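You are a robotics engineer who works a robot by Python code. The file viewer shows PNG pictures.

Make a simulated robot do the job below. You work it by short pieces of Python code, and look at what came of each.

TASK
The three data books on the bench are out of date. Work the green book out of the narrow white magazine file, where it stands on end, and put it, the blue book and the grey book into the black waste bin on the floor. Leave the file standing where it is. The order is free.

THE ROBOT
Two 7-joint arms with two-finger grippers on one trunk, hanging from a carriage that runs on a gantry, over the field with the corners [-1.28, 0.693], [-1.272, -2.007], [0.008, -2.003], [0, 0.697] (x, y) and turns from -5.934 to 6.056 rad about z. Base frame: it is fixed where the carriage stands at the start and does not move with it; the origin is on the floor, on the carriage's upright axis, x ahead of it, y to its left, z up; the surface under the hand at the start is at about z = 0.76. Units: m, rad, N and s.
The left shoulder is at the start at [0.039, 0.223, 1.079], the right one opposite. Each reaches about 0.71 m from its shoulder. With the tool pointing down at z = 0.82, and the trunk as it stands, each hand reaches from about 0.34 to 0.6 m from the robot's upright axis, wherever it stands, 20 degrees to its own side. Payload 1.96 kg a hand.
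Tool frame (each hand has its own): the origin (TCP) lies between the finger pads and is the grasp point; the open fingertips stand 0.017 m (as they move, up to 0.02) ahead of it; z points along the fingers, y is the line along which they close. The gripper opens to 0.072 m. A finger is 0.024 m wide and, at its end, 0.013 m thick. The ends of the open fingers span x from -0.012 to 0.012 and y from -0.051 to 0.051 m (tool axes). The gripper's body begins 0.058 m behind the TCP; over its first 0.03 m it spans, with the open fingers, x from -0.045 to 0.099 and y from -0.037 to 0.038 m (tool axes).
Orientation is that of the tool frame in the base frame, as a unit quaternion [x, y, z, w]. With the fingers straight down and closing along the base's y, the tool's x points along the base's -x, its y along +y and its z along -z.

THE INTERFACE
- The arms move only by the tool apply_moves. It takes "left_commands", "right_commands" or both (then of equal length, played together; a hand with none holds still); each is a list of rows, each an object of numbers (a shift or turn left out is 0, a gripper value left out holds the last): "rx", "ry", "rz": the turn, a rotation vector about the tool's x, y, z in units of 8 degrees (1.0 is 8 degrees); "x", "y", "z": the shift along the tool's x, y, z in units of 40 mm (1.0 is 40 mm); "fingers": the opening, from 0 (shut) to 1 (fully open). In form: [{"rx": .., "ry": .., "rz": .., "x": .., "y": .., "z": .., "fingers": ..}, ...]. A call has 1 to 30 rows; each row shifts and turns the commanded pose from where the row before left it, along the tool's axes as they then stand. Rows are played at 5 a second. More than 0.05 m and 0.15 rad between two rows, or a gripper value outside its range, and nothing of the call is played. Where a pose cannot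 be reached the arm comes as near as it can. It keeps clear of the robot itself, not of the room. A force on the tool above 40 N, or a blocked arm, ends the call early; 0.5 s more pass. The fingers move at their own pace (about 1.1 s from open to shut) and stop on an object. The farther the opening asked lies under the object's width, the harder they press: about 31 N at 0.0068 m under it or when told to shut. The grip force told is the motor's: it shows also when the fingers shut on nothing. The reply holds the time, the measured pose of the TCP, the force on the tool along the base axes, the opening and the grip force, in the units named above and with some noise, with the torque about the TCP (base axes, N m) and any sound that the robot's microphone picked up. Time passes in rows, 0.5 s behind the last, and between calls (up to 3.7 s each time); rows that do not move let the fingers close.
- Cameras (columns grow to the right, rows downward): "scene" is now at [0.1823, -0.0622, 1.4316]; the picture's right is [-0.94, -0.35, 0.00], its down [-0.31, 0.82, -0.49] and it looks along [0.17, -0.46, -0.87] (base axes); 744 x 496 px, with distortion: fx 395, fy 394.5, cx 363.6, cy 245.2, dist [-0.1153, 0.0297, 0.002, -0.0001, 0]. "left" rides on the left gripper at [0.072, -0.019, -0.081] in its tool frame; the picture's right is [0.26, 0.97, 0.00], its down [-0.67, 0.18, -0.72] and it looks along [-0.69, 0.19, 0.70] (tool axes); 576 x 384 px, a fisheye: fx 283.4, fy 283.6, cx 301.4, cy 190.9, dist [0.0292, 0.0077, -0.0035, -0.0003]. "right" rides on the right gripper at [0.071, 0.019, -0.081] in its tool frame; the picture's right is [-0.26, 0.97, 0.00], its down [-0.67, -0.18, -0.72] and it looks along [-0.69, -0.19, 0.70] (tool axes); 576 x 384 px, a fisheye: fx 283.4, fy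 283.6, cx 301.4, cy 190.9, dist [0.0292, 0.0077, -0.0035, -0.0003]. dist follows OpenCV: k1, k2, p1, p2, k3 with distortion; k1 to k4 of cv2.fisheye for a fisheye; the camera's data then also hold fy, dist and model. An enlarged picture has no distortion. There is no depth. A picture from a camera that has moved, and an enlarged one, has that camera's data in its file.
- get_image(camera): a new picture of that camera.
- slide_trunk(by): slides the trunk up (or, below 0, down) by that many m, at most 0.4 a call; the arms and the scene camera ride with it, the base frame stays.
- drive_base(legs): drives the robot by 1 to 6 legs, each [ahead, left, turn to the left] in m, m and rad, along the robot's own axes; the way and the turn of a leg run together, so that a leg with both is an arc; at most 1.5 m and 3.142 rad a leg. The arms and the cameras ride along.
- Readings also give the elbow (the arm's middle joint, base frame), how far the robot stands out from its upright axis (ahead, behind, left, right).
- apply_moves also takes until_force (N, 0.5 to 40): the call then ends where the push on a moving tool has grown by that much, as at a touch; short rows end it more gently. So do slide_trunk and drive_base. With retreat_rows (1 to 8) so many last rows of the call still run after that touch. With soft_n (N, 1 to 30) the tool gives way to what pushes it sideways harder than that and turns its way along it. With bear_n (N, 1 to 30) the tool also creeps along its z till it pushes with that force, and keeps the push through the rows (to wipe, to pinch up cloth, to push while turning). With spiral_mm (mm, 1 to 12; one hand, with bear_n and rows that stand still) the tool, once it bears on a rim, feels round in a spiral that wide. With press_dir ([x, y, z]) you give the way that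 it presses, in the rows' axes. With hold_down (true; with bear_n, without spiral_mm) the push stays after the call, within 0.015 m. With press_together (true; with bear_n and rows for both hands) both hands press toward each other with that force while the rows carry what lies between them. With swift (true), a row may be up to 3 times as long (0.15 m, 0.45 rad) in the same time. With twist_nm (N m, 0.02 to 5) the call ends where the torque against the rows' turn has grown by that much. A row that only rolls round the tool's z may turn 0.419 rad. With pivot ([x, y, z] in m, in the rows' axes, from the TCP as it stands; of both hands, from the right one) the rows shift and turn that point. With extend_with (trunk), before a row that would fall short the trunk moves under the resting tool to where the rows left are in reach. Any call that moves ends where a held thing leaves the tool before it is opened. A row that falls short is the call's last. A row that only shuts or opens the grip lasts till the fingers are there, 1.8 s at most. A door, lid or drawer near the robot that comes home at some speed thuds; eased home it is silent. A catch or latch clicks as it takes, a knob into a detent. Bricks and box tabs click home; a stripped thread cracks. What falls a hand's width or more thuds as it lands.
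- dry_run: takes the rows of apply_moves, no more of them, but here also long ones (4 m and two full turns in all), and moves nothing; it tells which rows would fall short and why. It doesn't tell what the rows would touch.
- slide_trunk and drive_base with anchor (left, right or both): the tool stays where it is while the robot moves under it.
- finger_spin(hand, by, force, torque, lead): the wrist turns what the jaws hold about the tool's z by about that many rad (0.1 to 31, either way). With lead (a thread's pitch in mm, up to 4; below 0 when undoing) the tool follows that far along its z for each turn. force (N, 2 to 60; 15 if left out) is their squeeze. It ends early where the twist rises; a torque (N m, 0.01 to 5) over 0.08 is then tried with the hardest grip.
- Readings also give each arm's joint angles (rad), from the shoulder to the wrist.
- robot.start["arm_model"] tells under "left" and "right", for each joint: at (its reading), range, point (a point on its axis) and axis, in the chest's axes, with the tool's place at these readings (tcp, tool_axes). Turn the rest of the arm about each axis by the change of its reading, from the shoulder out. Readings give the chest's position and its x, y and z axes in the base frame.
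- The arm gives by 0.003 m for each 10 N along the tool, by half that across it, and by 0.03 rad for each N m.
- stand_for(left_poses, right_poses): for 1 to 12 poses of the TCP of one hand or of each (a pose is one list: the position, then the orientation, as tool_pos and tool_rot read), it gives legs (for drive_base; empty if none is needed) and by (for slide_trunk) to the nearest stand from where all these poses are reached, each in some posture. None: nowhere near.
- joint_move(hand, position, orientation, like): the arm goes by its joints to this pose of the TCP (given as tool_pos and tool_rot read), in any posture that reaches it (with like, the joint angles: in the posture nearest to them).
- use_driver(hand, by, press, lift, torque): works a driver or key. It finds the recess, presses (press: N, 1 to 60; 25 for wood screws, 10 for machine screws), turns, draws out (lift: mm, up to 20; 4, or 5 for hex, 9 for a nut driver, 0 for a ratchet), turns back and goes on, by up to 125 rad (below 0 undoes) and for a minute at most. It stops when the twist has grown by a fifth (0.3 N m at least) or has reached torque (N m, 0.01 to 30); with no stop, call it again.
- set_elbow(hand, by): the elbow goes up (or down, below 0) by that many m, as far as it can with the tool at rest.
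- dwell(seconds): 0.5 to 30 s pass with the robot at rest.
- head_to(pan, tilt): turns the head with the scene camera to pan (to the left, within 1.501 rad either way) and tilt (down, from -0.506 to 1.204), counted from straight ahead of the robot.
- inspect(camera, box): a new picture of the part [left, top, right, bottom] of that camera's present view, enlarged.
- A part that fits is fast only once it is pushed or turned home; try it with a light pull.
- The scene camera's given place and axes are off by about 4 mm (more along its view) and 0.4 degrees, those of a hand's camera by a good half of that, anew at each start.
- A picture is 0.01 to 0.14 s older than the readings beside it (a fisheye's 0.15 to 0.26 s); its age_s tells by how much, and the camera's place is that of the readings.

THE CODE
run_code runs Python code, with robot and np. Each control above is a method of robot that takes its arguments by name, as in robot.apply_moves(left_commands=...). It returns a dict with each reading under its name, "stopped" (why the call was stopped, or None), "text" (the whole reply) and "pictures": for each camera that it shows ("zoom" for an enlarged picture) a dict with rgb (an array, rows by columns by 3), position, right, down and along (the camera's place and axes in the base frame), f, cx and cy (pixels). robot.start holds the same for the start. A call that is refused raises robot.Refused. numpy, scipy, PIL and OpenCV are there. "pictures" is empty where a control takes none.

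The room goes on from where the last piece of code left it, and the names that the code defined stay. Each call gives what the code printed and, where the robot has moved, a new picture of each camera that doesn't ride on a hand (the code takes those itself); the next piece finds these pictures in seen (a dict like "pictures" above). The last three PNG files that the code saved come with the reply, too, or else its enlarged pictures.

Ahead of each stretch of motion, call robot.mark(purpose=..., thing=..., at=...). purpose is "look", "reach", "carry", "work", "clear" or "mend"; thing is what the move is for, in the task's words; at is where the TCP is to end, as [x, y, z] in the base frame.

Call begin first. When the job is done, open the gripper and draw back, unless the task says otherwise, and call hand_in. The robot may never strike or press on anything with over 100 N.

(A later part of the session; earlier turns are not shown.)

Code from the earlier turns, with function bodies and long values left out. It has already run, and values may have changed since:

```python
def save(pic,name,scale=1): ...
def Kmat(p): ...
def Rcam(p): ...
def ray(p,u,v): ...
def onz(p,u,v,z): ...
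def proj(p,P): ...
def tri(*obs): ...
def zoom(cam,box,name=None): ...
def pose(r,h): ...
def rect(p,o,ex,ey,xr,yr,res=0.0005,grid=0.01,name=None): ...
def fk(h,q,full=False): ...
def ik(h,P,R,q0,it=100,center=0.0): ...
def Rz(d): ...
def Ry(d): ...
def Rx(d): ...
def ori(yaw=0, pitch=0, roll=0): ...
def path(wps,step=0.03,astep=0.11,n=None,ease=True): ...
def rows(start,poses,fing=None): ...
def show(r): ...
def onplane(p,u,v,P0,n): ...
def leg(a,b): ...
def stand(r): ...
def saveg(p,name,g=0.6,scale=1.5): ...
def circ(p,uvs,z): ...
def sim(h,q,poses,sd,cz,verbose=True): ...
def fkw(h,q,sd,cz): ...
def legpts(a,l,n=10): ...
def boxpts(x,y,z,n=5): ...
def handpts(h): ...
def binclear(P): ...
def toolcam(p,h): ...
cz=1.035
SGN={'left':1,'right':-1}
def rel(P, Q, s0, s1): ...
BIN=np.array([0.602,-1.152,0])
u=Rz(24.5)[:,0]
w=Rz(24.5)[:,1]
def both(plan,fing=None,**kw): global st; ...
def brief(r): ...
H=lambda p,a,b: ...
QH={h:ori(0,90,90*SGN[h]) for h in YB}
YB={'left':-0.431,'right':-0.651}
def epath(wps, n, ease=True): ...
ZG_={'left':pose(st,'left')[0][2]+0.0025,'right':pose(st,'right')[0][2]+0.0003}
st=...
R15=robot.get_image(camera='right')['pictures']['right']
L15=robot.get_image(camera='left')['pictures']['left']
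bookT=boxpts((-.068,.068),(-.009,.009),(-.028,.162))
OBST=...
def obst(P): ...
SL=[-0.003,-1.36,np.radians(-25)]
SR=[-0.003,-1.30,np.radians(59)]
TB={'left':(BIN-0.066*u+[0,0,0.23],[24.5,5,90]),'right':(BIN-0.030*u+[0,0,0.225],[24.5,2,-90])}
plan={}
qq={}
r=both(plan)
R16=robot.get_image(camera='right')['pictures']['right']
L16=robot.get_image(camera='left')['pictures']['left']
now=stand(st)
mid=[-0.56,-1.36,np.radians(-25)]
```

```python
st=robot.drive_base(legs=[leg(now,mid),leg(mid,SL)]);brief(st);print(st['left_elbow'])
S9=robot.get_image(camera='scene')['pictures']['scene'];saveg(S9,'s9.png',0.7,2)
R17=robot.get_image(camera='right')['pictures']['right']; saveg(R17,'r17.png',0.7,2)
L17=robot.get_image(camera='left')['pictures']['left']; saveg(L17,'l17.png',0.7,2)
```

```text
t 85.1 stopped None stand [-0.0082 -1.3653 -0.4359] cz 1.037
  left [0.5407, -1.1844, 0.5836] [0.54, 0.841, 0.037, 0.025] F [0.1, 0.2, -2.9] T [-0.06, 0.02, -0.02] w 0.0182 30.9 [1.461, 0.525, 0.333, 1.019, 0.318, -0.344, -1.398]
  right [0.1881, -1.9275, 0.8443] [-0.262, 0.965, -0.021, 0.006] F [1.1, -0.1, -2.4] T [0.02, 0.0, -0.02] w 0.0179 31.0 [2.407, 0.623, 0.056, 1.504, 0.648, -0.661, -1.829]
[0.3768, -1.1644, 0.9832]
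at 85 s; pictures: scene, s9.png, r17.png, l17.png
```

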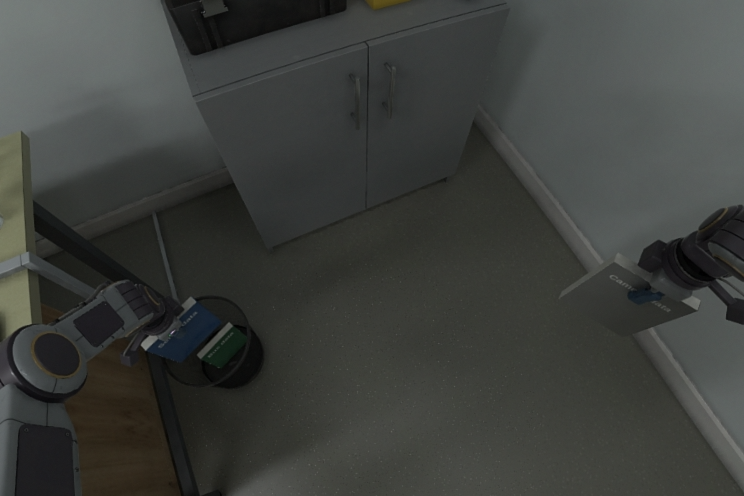

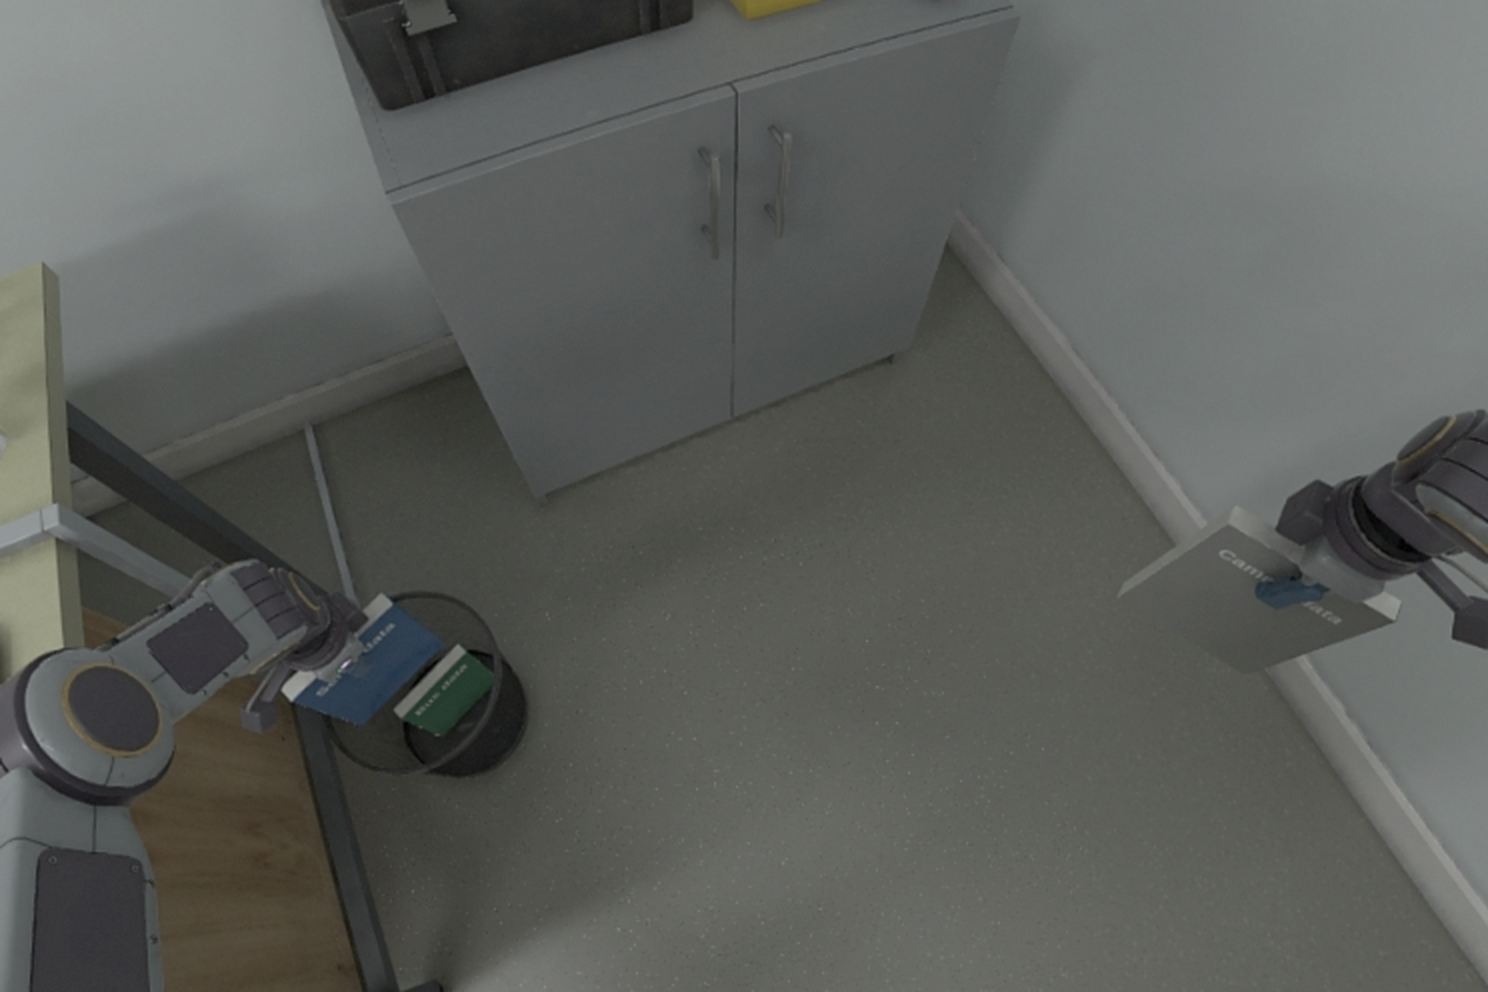

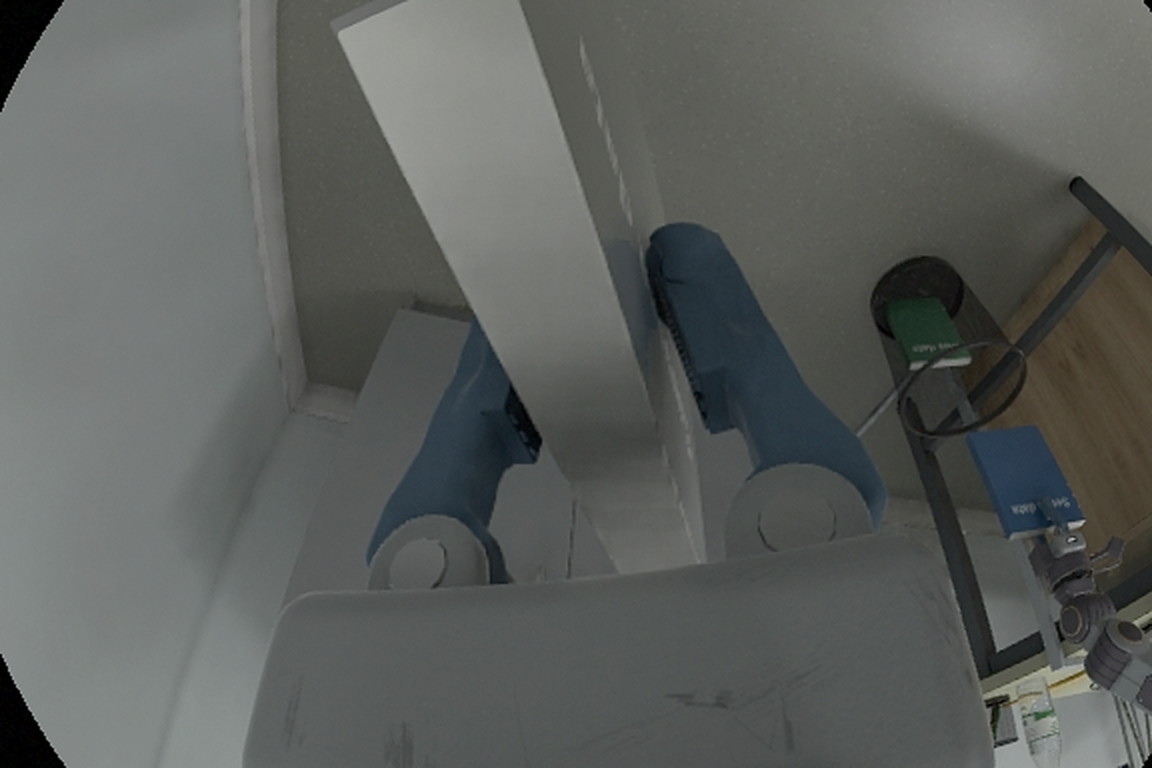

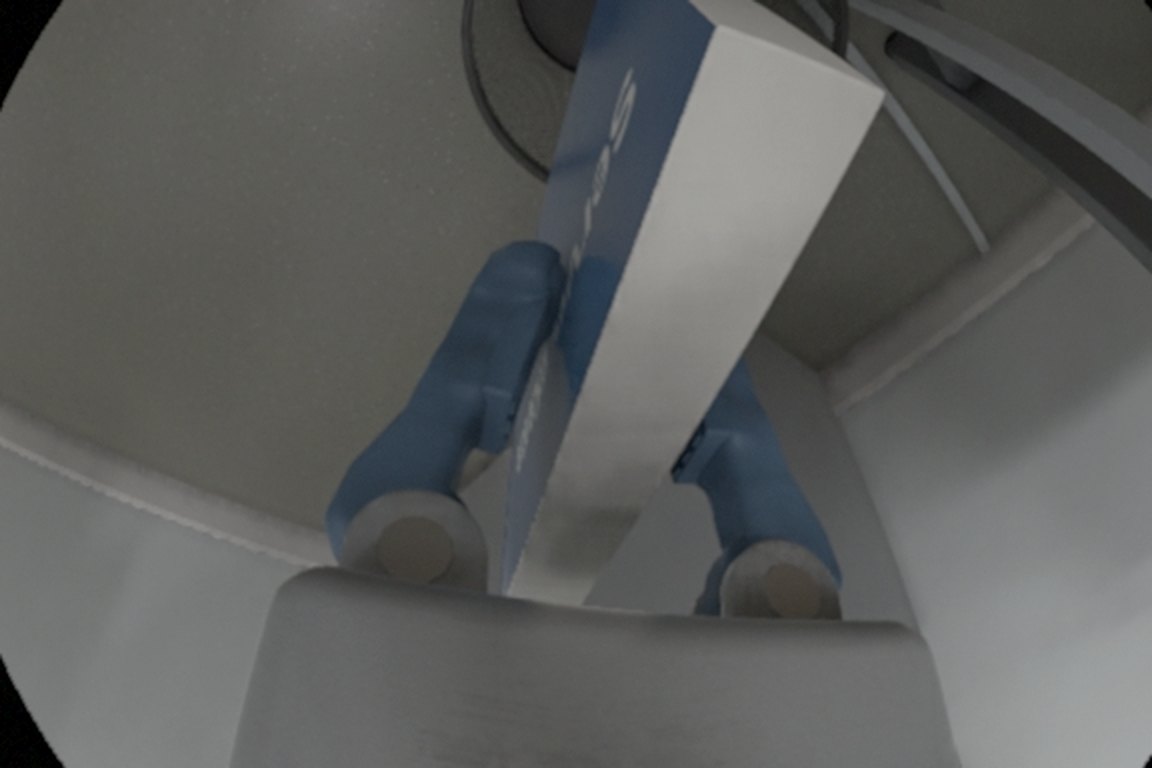

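```python
c1=tri(H(S9,443,646),H(R17,967,434));c2=tri(H(S9,361,725),H(R17,1035,426));print(c1,c2)
print('green',tri(H(S9,467,654),H(R17,912,362)),tri(H(S9,402,718),H(R17,970,358)))
print(circ(S9,[((a-.5)/2,(b-.5)/2) for a,b in [(420,594),(465,606),(497,660),(485,718),(445,760),(390,772),(345,752)]],0.275))
print(circ(R17,[((a-.5)/2,(b-.5)/2) for a,b in [(902,410),(915,372),(950,349),(995,343),(1024,365),(1010,400),(970,428),(925,435)]],0.275))
for uv in [(468,5),(475,85),(540,172),(841,20)]: P=onz(*H(L17,*uv),0.275);print(P,np.linalg.norm((P-BIN)[:2]))
P,Q=pose(st,'left');dz=np.array([0,0,P[2]-0.23])
print([((c[0]-BIN)@u,(c[0]-BIN)@w) for c in (c1,c2)],(P-BIN)@u,(P-BIN)@w)
print(binclear(bookT@Q.T+P-dz),binclear(handpts('left')@Q.T+P-dz),binclear(np.array([c1[0],c2[0]])-dz))
```

```text
(array([ 0.5706, -1.2399,  0.4191]), [0.0005, 0.0005]) (array([ 0.5161, -1.1163,  0.4198]), [0.0015, 0.0015])
green (array([ 0.6314, -1.2188,  0.1912]), [0.0011, 0.0011]) (array([ 0.5796, -1.0966,  0.1895]), [0.0001, 0.0001])
(array([ 0.6006, -1.1474,  0.1288]), np.float64(0.0007116469277846649))
(array([ 0.6006, -1.1461,  0.129 ]), np.float64(0.005404197342575995))
[ 0.4859 -1.2105  0.275 ] 0.13003773966332066
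[ 0.5209 -1.2544  0.275 ] 0.13064785995551753
[ 0.5974 -1.2836  0.275 ] 0.13172762724802792
[ 0.6837 -1.0536  0.275 ] 0.12790317286085937
[(np.float64(-0.06498772362248266), np.float64(-0.06694545755251094)), (np.float64(-0.06334703108660215), np.float64(0.06805156640642951))] -0.06921668696679426 -0.004062049401572523
0.01551678729921305 0.010351721353488313 0.01864383617390433
at 85 s; pictures: none, as the robot has not moved
```

```python
robot.mark(purpose='carry',thing='blue book',at=[0.541,-1.184,0.231])
st=robot.slide_trunk(by=-0.353);brief(st);print(st['left_elbow'])
S10=robot.get_image(camera='scene')['pictures']['scene']
uv=proj(S10,[0.58,-1.15,0.22])[0];ZB4=zoom('scene',[int(uv[0]-85),int(uv[1]-75),int(uv[0]+85),int(uv[1]+75)]);saveg(ZB4,'zb4.png',0.6,1)
R18=robot.get_image(camera='right')['pictures']['right']
uv=proj(R18,[0.58,-1.15,0.2])[0];print(uv);ZB5=zoom('right',[int(uv[0]-60),int(uv[1]-70),min(576,int(uv[0]+60)),int(uv[1]+70)]);saveg(ZB5,'zb5.png',0.6,1)
```

```text
t 90.2 stopped None stand [-0.0106 -1.3671 -0.4359] cz 0.6832
  left [0.5368, -1.1847, 0.2309] [0.54, 0.841, 0.037, 0.025] F [-0.6, 0.1, -2.9] T [0.01, 0.02, 0.03] w 0.0182 31.0 [1.464, 0.525, 0.333, 1.026, 0.319, -0.34, -1.398]
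  right [0.1856, -1.9272, 0.491] [-0.262, 0.965, -0.019, 0.006] F [0.1, -0.9, -3.9] T [-0.01, -0.02, -0.01] w 0.0179 30.6 [2.409, 0.621, 0.054, 1.504, 0.646, -0.661, -1.827]
[0.3754, -1.1658, 0.6331]
[512.9392 257.6573]
at 90 s; pictures: scene, zb4.png, zb5.png
```

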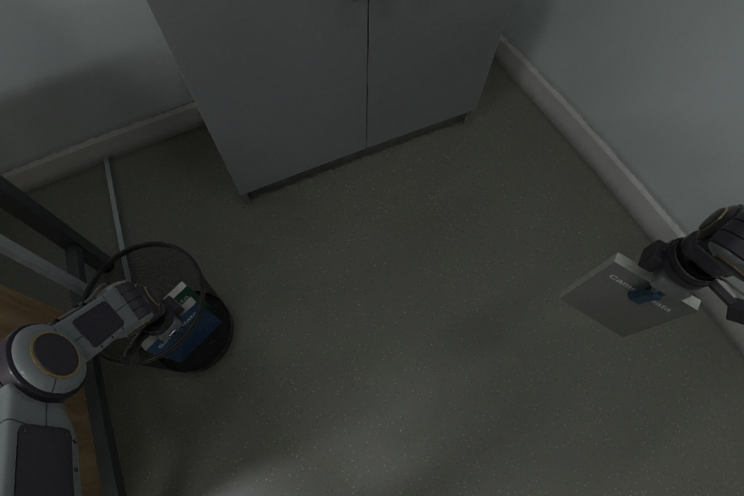

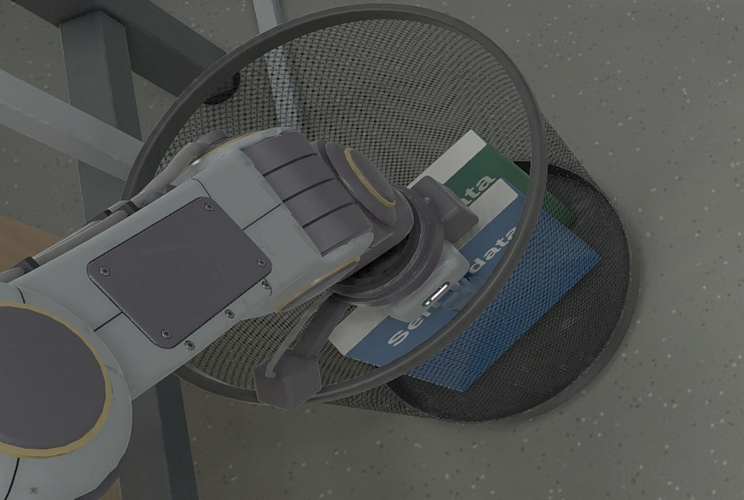

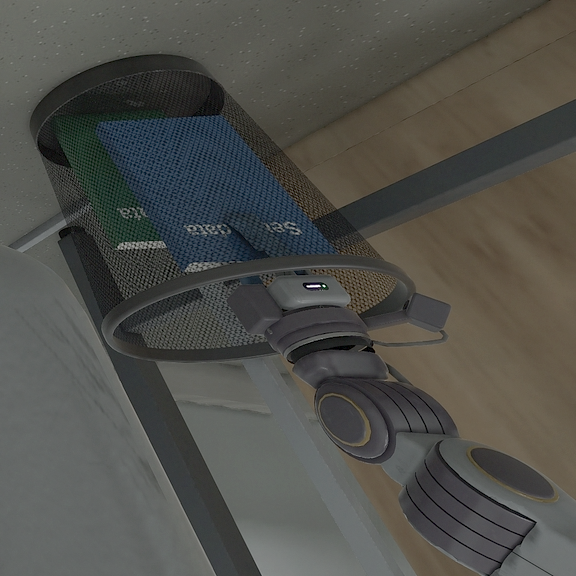

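```python
now=stand(st);cz2=st['chest position'][2]
P0=pose(st,'left')[0]
Pc,_=rel([0.25,-0.02,0.585],np.eye(3),[0,0,0],now);print(Pc)
wp=[[*P0,24.5,5,90],[*(P0+[-0.008,-0.004,0.105]),22,5,88],[*(0.5*(P0+Pc)+[0,0,0.06]),0,3,65],[*Pc,-25,0,40]]
pl=epath(wp,18)
q=st['left_joint angles']
for P,Q in pl:
    q,e,m=ik('left',Rz(np.degrees(now[2])).T@(P-[now[0],now[1],cz2]),Rz(np.degrees(now[2])).T@Q,q,center=0.05,it=20)
    print(P,fkw('left',q,now,cz2)[2][3],round(e,4),round(binclear(handpts('left')@Q.T+P),3),round(obst(handpts('left')@Q.T+P),3))
d=robot.dry_run(left_commands=rows(pose(st,'left'),pl));print(d['text'])
if 'every row' in d['text']:
    robot.mark(purpose='clear',thing='blue book',at=[float(v) for v in Pc])
    st=robot.apply_moves(left_commands=[{'fingers':0.55}]);brief(st)
    r=both({'left':pl});brief(r);print(r['left_elbow'])
    ZB4=zoom('scene',[70,230,250,385]);saveg(ZB4,'zb4.png',0.6,1)
    ZB5=zoom('right',[452,187,572,327]);saveg(ZB5,'zb5.png',0.6,1)
```

```text
[ 0.2076 -1.4908  0.585 ]
[ 0.5366 -1.1848  0.2478] [ 0.3787 -1.162   0.6487] 0.0 0.008 0.104
[ 0.535  -1.1856  0.2807] [ 0.3801 -1.1531  0.681 ] 0.0 0.009 0.105
[ 0.5315 -1.1873  0.3172] [ 0.377  -1.1434  0.7142] 0.0 0.016 0.107
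[ 0.5263 -1.1904  0.3457] [ 0.3717 -1.1363  0.7388] 0.0 0.042 0.109
[ 0.5134 -1.2017  0.3693] [ 0.3652 -1.1322  0.7602] 0.0 0.067 0.12
[ 0.4929 -1.2211  0.39  ] [ 0.3581 -1.1314  0.7794] 0.0 0.09 0.139
[ 0.4672 -1.2459  0.4088] [ 0.3515 -1.1349  0.796 ] 0.0 0.111 0.164
[ 0.4386 -1.2737  0.4262] [ 0.3456 -1.1432  0.8103] 0.0 0.134 0.192
[ 0.4095 -1.302   0.4432] [ 0.3398 -1.1554  0.8229] 0.0 0.164 0.22
[ 0.3823 -1.3282  0.4606] [ 0.3332 -1.169   0.8347] 0.0 0.198 0.246
[ 0.3582 -1.3509  0.4787] [ 0.3253 -1.1812  0.8457] 0.0 0.233 0.268
[ 0.3344 -1.3732  0.4966] [ 0.3168 -1.194   0.8555] 0.0 0.267 0.29
[ 0.3104 -1.3956  0.5143] [ 0.3078 -1.2077  0.8639] 0.0 0.303 0.313
[ 0.2862 -1.4182  0.5317] [ 0.2981 -1.2224  0.8709] 0.0 0.338 0.335
[ 0.2618 -1.4408  0.5487] [ 0.2875 -1.2381  0.8765] 0.0 0.374 0.358
[ 0.2373 -1.4634  0.5654] [ 0.2753 -1.255   0.8811] 0.0 0.41 0.381
[ 0.2175 -1.4817  0.5785] [ 0.264  -1.2693  0.8838] 0.0 0.439 0.399
[ 0.2076 -1.4908  0.585 ] [ 0.2582 -1.2766  0.8846] 0.0 0.454 0.408
every row is in reach
t 91.2 stopped None stand [-0.0104 -1.367  -0.4359] cz 0.6832
  left [0.5386, -1.1856, 0.2315] [0.54, 0.841, 0.037, 0.025] F [-0.1, 0.4, -0.2] T [0.01, 0.01, -0.01] w 0.0393 0.1 [1.463, 0.525, 0.333, 1.023, 0.319, -0.342, -1.398]
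  right [0.1859, -1.927, 0.4905] [-0.262, 0.965, -0.021, 0.006] F [0.1, 0.2, -1.7] T [0.03, 0.01, 0.01] w 0.0179 31.4 [2.407, 0.621, 0.054, 1.504, 0.646, -0.661, -1.827]
   left_mean force [-0.09, 0.04, -1.13]
   right_mean force [-0.18, 0.33, -3.31]
t 95.3 stopped None stand [-0.0104 -1.3669 -0.4359] cz 0.6831
  left [0.2048, -1.4893, 0.5841] [0.538, 0.843, 0.001, 0.001] F [0.1, 0.0, -0.2] T [0.03, 0.03, 0.01] w 0.0393 0.0 [2.576, -0.021, 1.236, 2.005, 0.761, -0.752, -0.094]
  right [0.1859, -1.9273, 0.491] [-0.262, 0.965, -0.021, 0.006] F [0.8, 0.0, -2.7] T [0.03, -0.02, 0.0] w 0.0179 30.9 [2.407, 0.621, 0.054, 1.504, 0.646, -0.661, -1.827]
[0.2406, -1.2716, 0.8983]
at 95 s; pictures: scene, zb4.png, zb5.png
```

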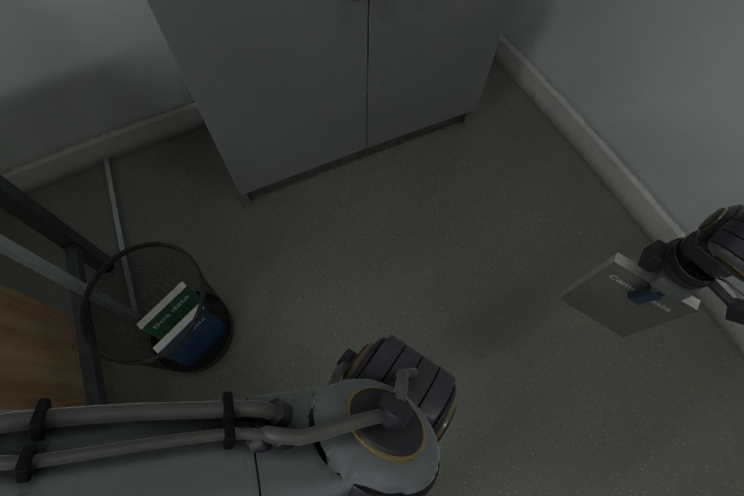

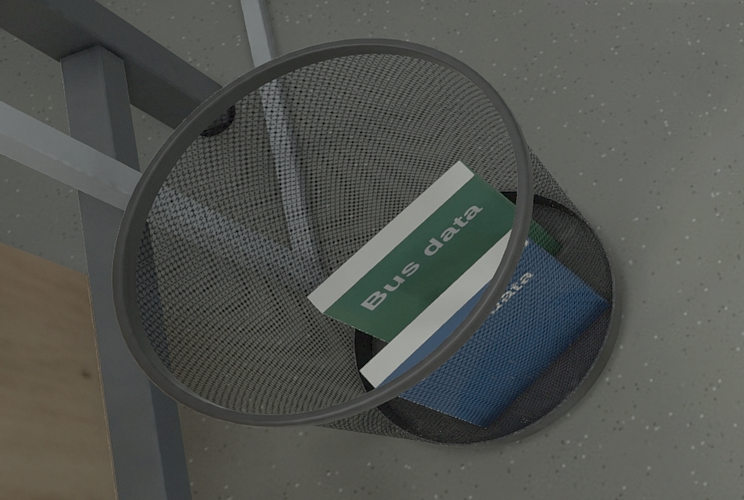

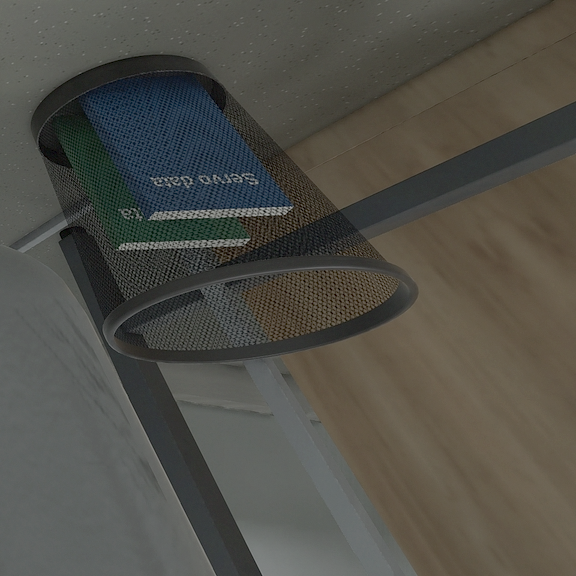

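```python
uw=lambda P:np.array([(P-BIN)@u,(P-BIN)@w,P[2]])
print('green near',uw(tri((ZB4,474,175),(ZB5,121,243))[0]),uw(tri((ZB4,321,312),(ZB5,250,239))[0]))
print('blue near',uw(tri((ZB4,529,243),(ZB5,153,211))[0]),uw(tri((ZB4,376,388),(ZB5,291,207))[0]))
now=stand(st);SR=[-0.003,-1.305,np.radians(59.5)];l=leg(now,SR);ok=True
for s_ in legpts(now,l,10):
    P,Q,pts=fkw('left',st['left_joint angles'],s_,cz2)
    arm=np.concatenate([np.linspace(pts[i],pts[i+1],6) for i in range(1,6)])
    ch,ca=obst(handpts('left')@Q.T+P),obst(arm)-0.06
    print(s_,round(ch,3),round(ca,3),fkw('right',st['right_joint angles'],s_,cz2)[0]);ok&=min(ch,ca)>0.04
if ok:
    robot.mark(purpose='carry',thing='grey book',at=[0.579,-1.162,0.225])
    st=robot.drive_base(legs=[l]);brief(st)
    S11=robot.get_image(camera='scene')['pictures']['scene']
    uv=proj(S11,[0.58,-1.15,0.25])[0];ZB6=zoom('scene',[int(uv[0]-85),int(uv[1]-75),min(744,int(uv[0]+85)),int(uv[1]+75)]);saveg(ZB6,'zb6.png',0.6,1)
    L19=robot.get_image(camera='left')['pictures']['left']
    uv=proj(L19,[0.58,-1.15,0.25])[0];print(uv);ZB7=zoom('left',[max(0,int(uv[0]-90)),max(0,int(uv[1]-90)),min(576,int(uv[0]+90)),min(384,int(uv[1]+90))]);saveg(ZB7,'zb7.png',0.6,1)
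    R19=robot.get_image(camera='right')['pictures']['right']; saveg(R19,'r19.png',0.7,2)
```

```text
green near [ 0.0032 -0.074   0.191 ] [0.0029 0.0612 0.1922]
blue near [-0.0689 -0.0669  0.1903] [-0.0695  0.067   0.1923]
[-0.0104 -1.3669 -0.4359] 0.407 0.133 [ 0.1857 -1.9283  0.4914]
[-0.0056 -1.3621 -0.2884] 0.376 0.116 [ 0.2709 -1.8886  0.4914]
[-0.0015 -1.3566 -0.141 ] 0.345 0.102 [ 0.3493 -1.8367  0.4914]
[ 0.0017 -1.3505  0.0064] 0.314 0.091 [ 0.4192 -1.774   0.4914]
[ 0.0039 -1.3441  0.1539] 0.283 0.085 [ 0.4792 -1.7016  0.4914]
[ 0.0053 -1.3374  0.3013] 0.249 0.086 [ 0.5278 -1.6212  0.4914]
[ 0.0056 -1.3306  0.4487] 0.209 0.095 [ 0.5642 -1.5345  0.4914]
[ 0.0049 -1.3238  0.5962] 0.17 0.109 [ 0.5874 -1.4435  0.4914]
[ 0.0032 -1.3171  0.7436] 0.132 0.105 [ 0.597  -1.35    0.4914]
[ 0.0005 -1.3108  0.891 ] 0.099 0.082 [ 0.5927 -1.2561  0.4914]
[-0.003  -1.305   1.0385] 0.069 0.053 [ 0.5747 -1.1639  0.4914]
t 99.7 stopped None stand [-0.0055 -1.3033  1.0375] cz 0.6829
  left [0.1356, -1.1003, 0.5852] [-0.168, 0.986, 0.0, -0.001] F [-0.7, -0.1, -0.3] T [-0.02, -0.03, -0.02] w 0.0393 0.1 [2.576, -0.019, 1.236, 2.005, 0.761, -0.75, -0.094]
  right [0.5713, -1.1621, 0.4898] [0.842, -0.539, 0.01, -0.018] F [0.3, 0.0, -3.0] T [0.04, 0.01, -0.02] w 0.0179 31.0 [2.407, 0.621, 0.054, 1.504, 0.646, -0.661, -1.827]
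[169.354  186.0859]
at 100 s; pictures: scene, zb6.png, zb7.png, r19.png
```

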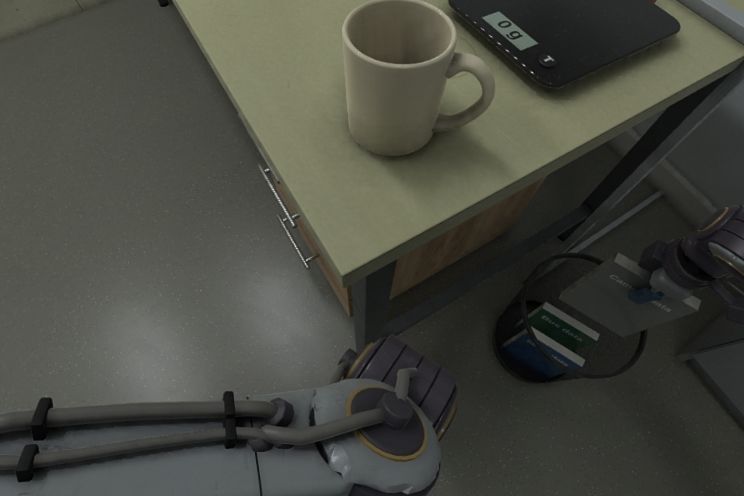

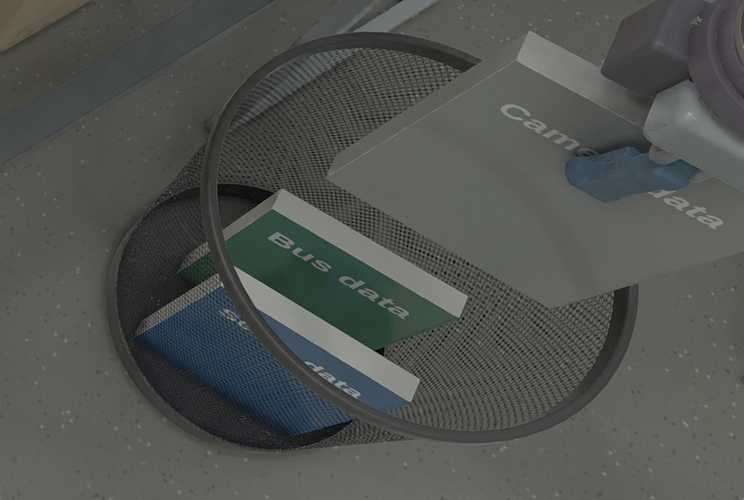

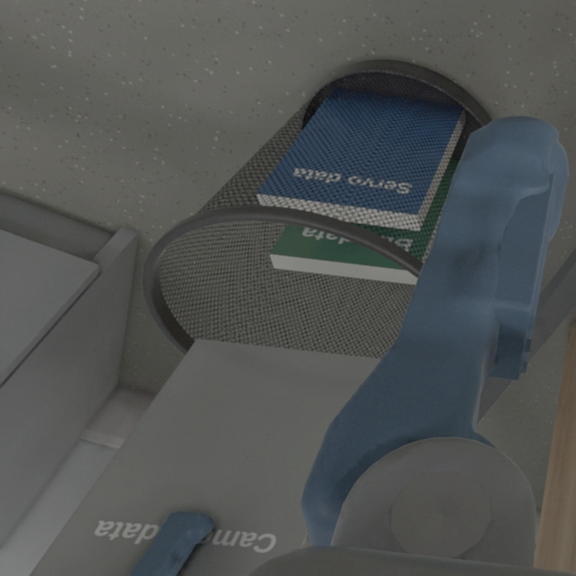

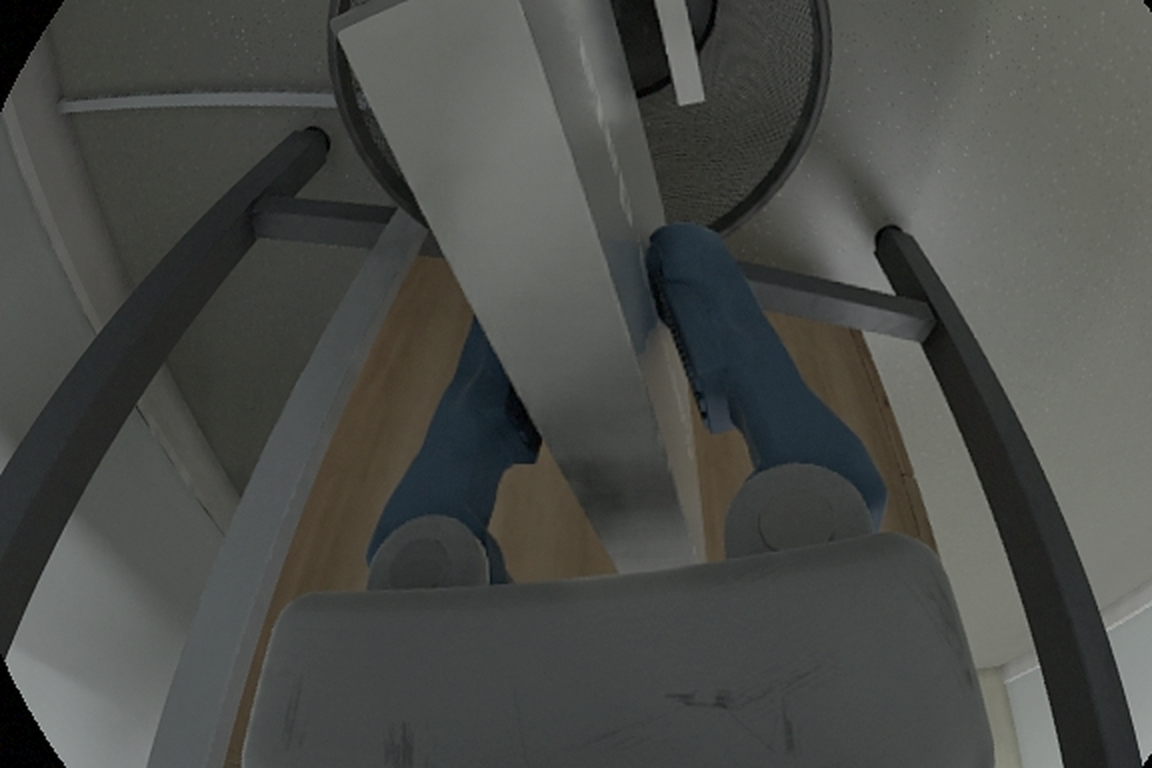

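```python
print('green near',uw(tri((ZB6,460,319),(ZB7,270,254))[0]),uw(onz(ZB6,273,208,0.192)))
print('blue far',uw(tri((ZB6,420,379),(ZB7,259,207))[0]),uw(tri((ZB6,229,264),(ZB7,421,228),H(R19,678,105))[0]),uw(onz(*H(R19,678,105),0.192)))
print('grey near bottom',uw(tri((ZB6,549,307),(ZB7,195,340))[0]))
P,Q=pose(st,'right');print(uw(P),uw(P+Q@[0.067,0.009,0.162]))
print(circ(R19,[((a-.5)/2,(b-.5)/2) for a,b in [(335,30),(345,110),(410,215),(735,222),(800,150),(823,40)]],0.275))
T=BIN-0.027*u+0.004*w+[0,0,0.226];Qe=ori(24.5,1,-90)
pr=path([(P,Q),(T+[0,0,0.14],Qe),(T,Qe)],step=0.028)
print(binclear(bookT@Qe.T+T),binclear(handpts('right')@Qe.T+T))
sim('right',st['right_joint angles'],pr,stand(st),cz2,False)
print(robot.dry_run(right_commands=rows((P,Q),pr))['text'])
```

```text
green near [-0.0003 -0.0785  0.1951] [0.0003 0.0535 0.192 ]
blue far [-0.0531 -0.074   0.1916] [-0.0557  0.0635  0.1933] [-0.0571  0.0623  0.192 ]
grey near bottom [-0.0368 -0.0665  0.3325]
[-0.0321  0.0035  0.4898] [-0.0342 -0.0631  0.3274]
(array([ 0.5939, -1.1505,  0.1299]), np.float64(0.0019481474627758566))
0.032543933784246706 0.014429194148789423
  worst 0.0 margin 0.59 [ 1.35  0.53  0.29  0.78  0.2  -0.57 -1.65] elbow [ 0.4251 -1.2586  0.6074]
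every row is in reach
at 100 s; pictures: scene
```

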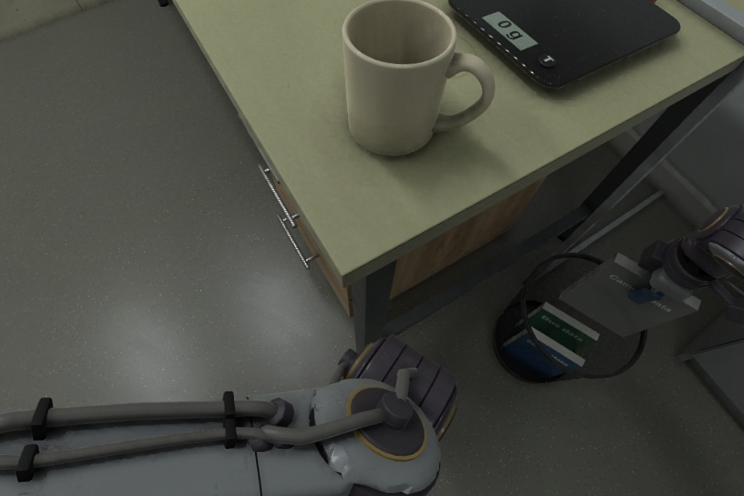

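```python
robot.mark(purpose='carry',thing='grey book',at=[float(v) for v in T])
r=both({'right':pr});brief(r)
ZB7=zoom('left',[79,96,259,276]);saveg(ZB7,'zb7.png',0.6,1)
R20=robot.get_image(camera='right')['pictures']['right']; saveg(R20,'r20.png',0.7,2)
```

```text
t 102.6 stopped None stand [-0.0055 -1.3037  1.0376] cz 0.6829
  left [0.1356, -1.1007, 0.5852] [-0.168, 0.986, 0.0, -0.001] F [-0.4, 0.0, -0.8] T [0.02, 0.0, -0.03] w 0.0393 0.0 [2.576, -0.019, 1.236, 2.005, 0.761, -0.75, -0.094]
  right [0.5757, -1.1611, 0.2265] [0.842, -0.539, 0.005, -0.008] F [-0.9, 0.0, -3.2] T [0.02, -0.02, 0.0] w 0.0179 31.1 [1.36, 0.532, 0.276, 0.791, 0.197, -0.569, -1.648]
at 103 s; pictures: scene, zb7.png, r20.png
```

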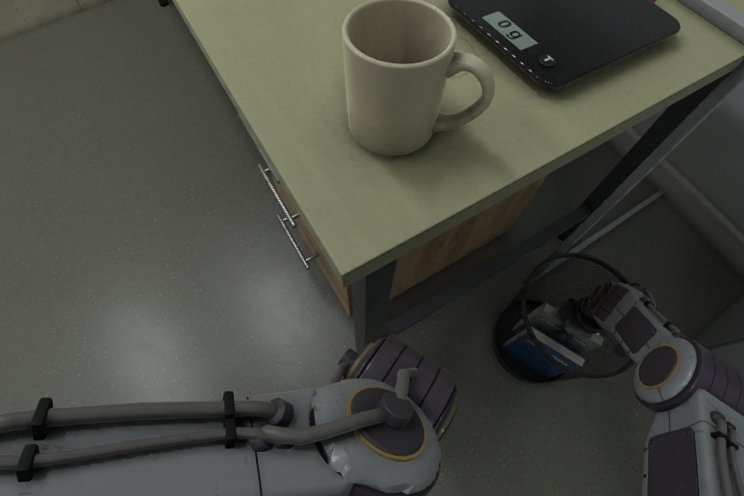

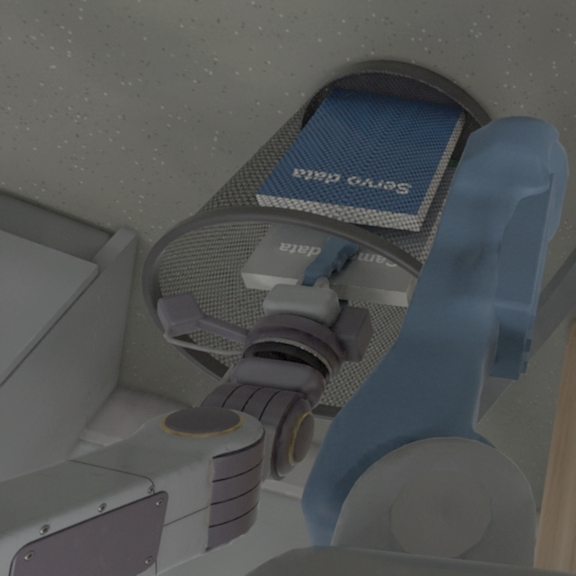

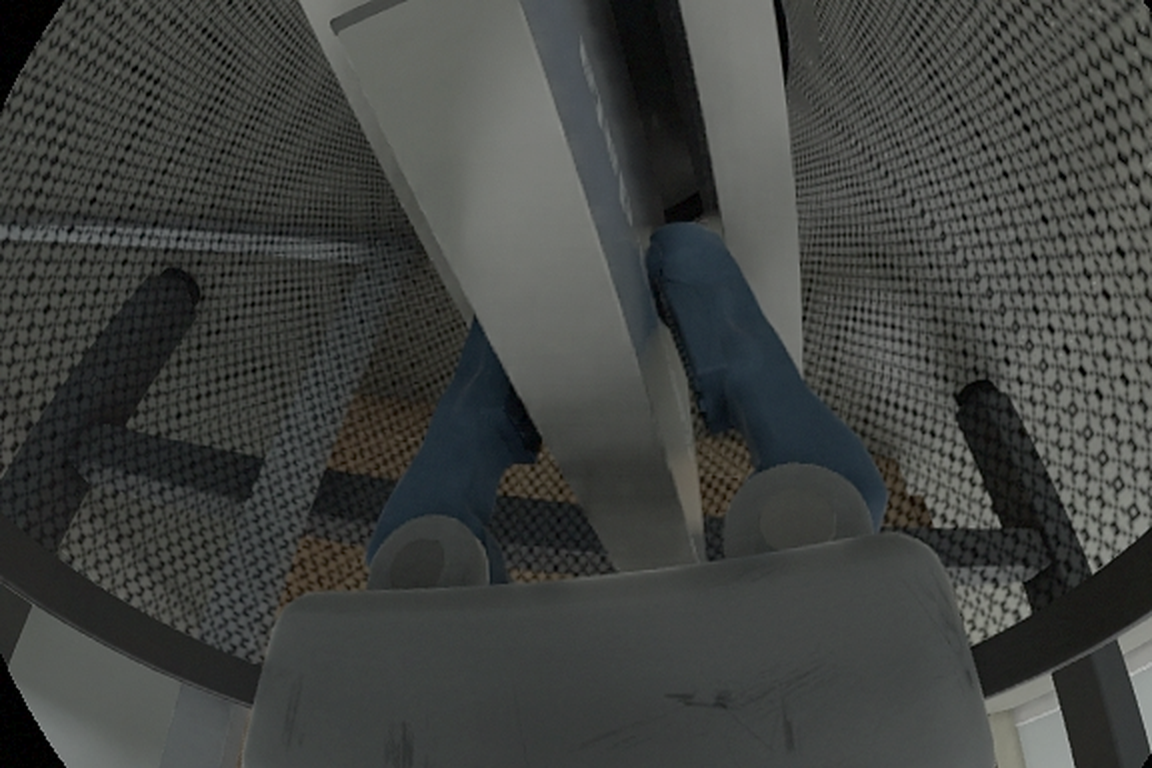

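```python
robot.mark(purpose='clear',thing='grey book',at=[0.576,-1.161,0.576])
st=robot.apply_moves(right_commands=[{'fingers':1.0}]);brief(st)
st=robot.slide_trunk(by=0.35);brief(st)
S12=robot.get_image(camera='scene')['pictures']['scene']
uv=proj(S12,[0.6,-1.15,0.17])[0];ZB8=zoom('scene',[int(uv[0]-70),int(uv[1]-60),int(uv[0]+70),int(uv[1]+60)]);saveg(ZB8,'zb8.png',0.6,1)
ZR=zoom('right',[200,0,460,90]);saveg(ZR,'zr.png',0.6,1)
L21=robot.get_image(camera='left')['pictures']['left'];saveg(L21,'l21.png',0.8,2)
print(proj(S12,[0.33,-0.145,0.8]),proj(L21,[0.33,-0.145,0.85]))
```

```text
t 103.9 stopped None stand [-0.0053 -1.3036  1.0376] cz 0.6829
  left [0.1358, -1.1007, 0.5852] [-0.168, 0.986, 0.0, -0.001] F [0.1, -0.5, -0.1] T [0.0, 0.0, -0.01] w 0.0393 0.1 [2.576, -0.019, 1.236, 2.005, 0.761, -0.75, -0.094]
  right [0.5762, -1.1614, 0.2263] [0.842, -0.539, 0.005, -0.008] F [0.3, -0.8, -0.3] T [0.02, -0.01, -0.01] w 0.0716 0.1 [1.358, 0.534, 0.276, 0.789, 0.194, -0.569, -1.648]
   left_mean force [-0.09, -0.14, -0.11]
   right_mean force [-0.01, 0.06, -0.87]
t 108.7 stopped None stand [-0.0062 -1.3044  1.0376] cz 1.0333
  left [0.1357, -1.1018, 0.9337] [-0.168, 0.986, 0.0, -0.001] F [1.0, 0.0, 0.2] T [0.0, 0.01, 0.0] w 0.0393 0.0 [2.574, -0.019, 1.237, 2.007, 0.761, -0.75, -0.094]
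  right [0.5755, -1.1619, 0.5768] [0.842, -0.539, 0.005, -0.008] F [-0.2, 0.5, -0.3] T [0.05, 0.02, -0.02] w 0.0716 0.1 [1.354, 0.541, 0.302, 0.787, 0.22, -0.564, -1.674]
[[243.4523   6.2143]] [[516.2107 324.5447]]
at 109 s; pictures: scene, zb8.png, zr.png, l21.png
```

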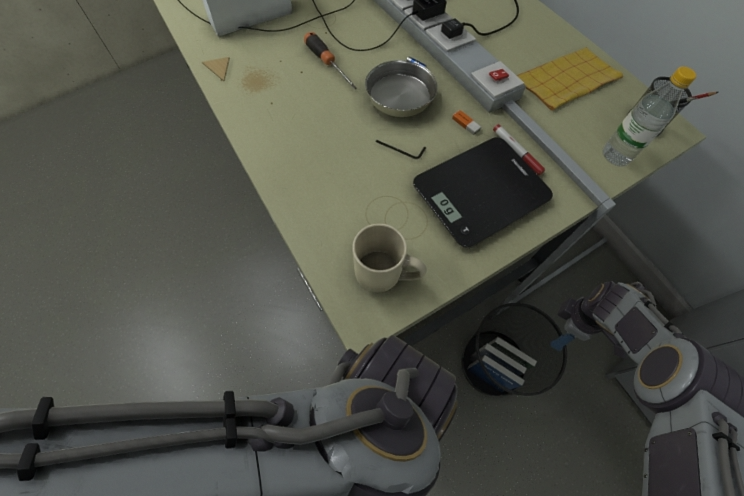

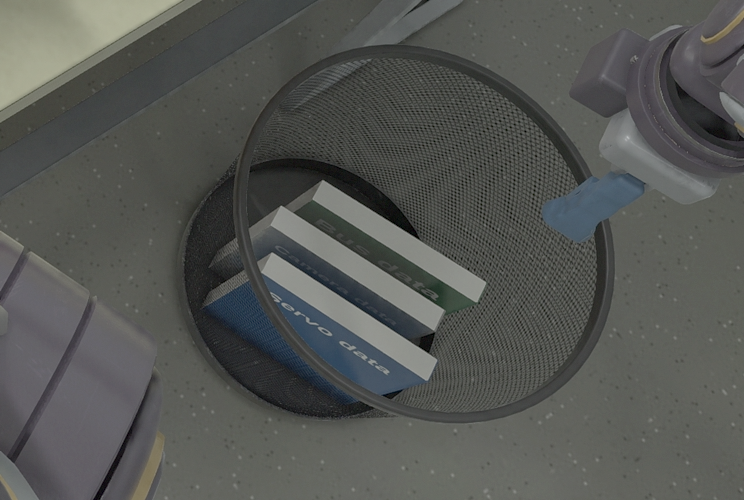

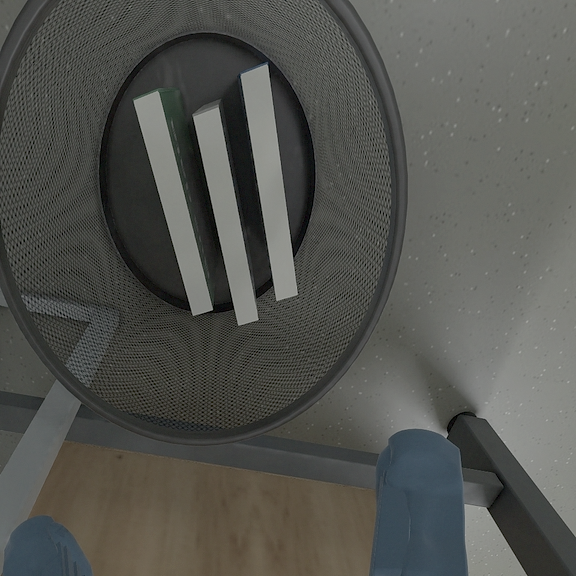

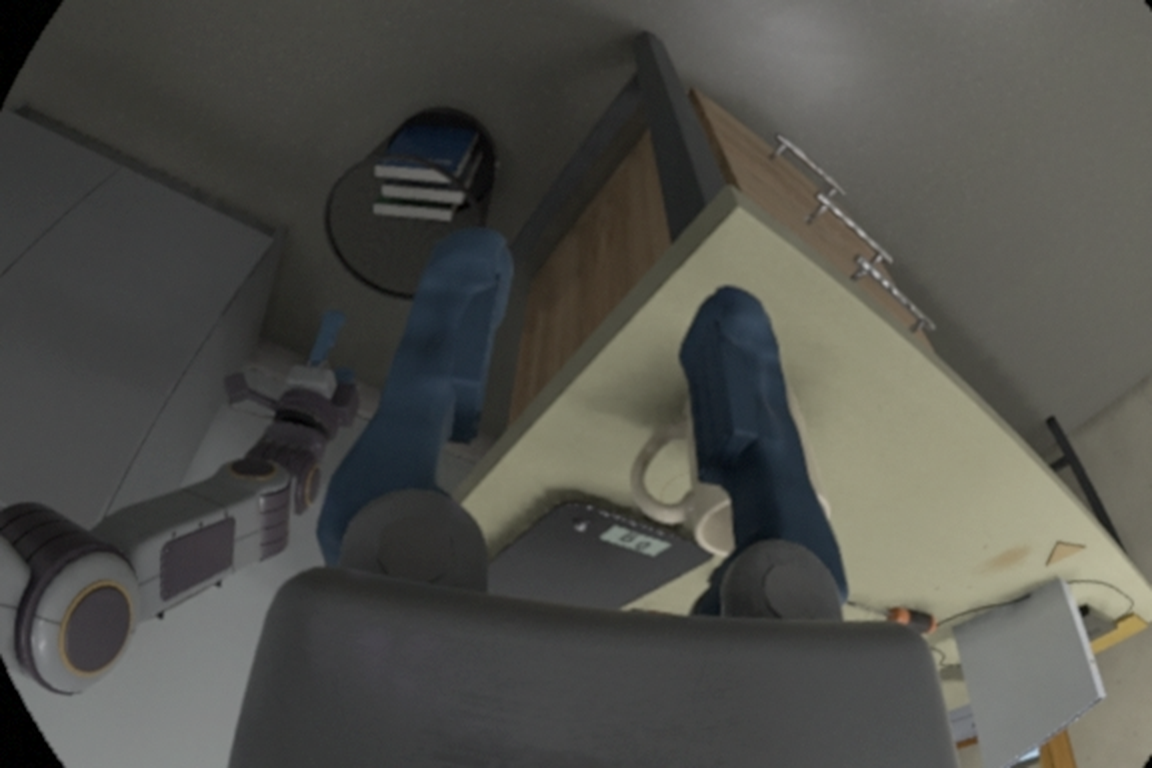

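Request:
hand_in()

```text
Handed in.
```

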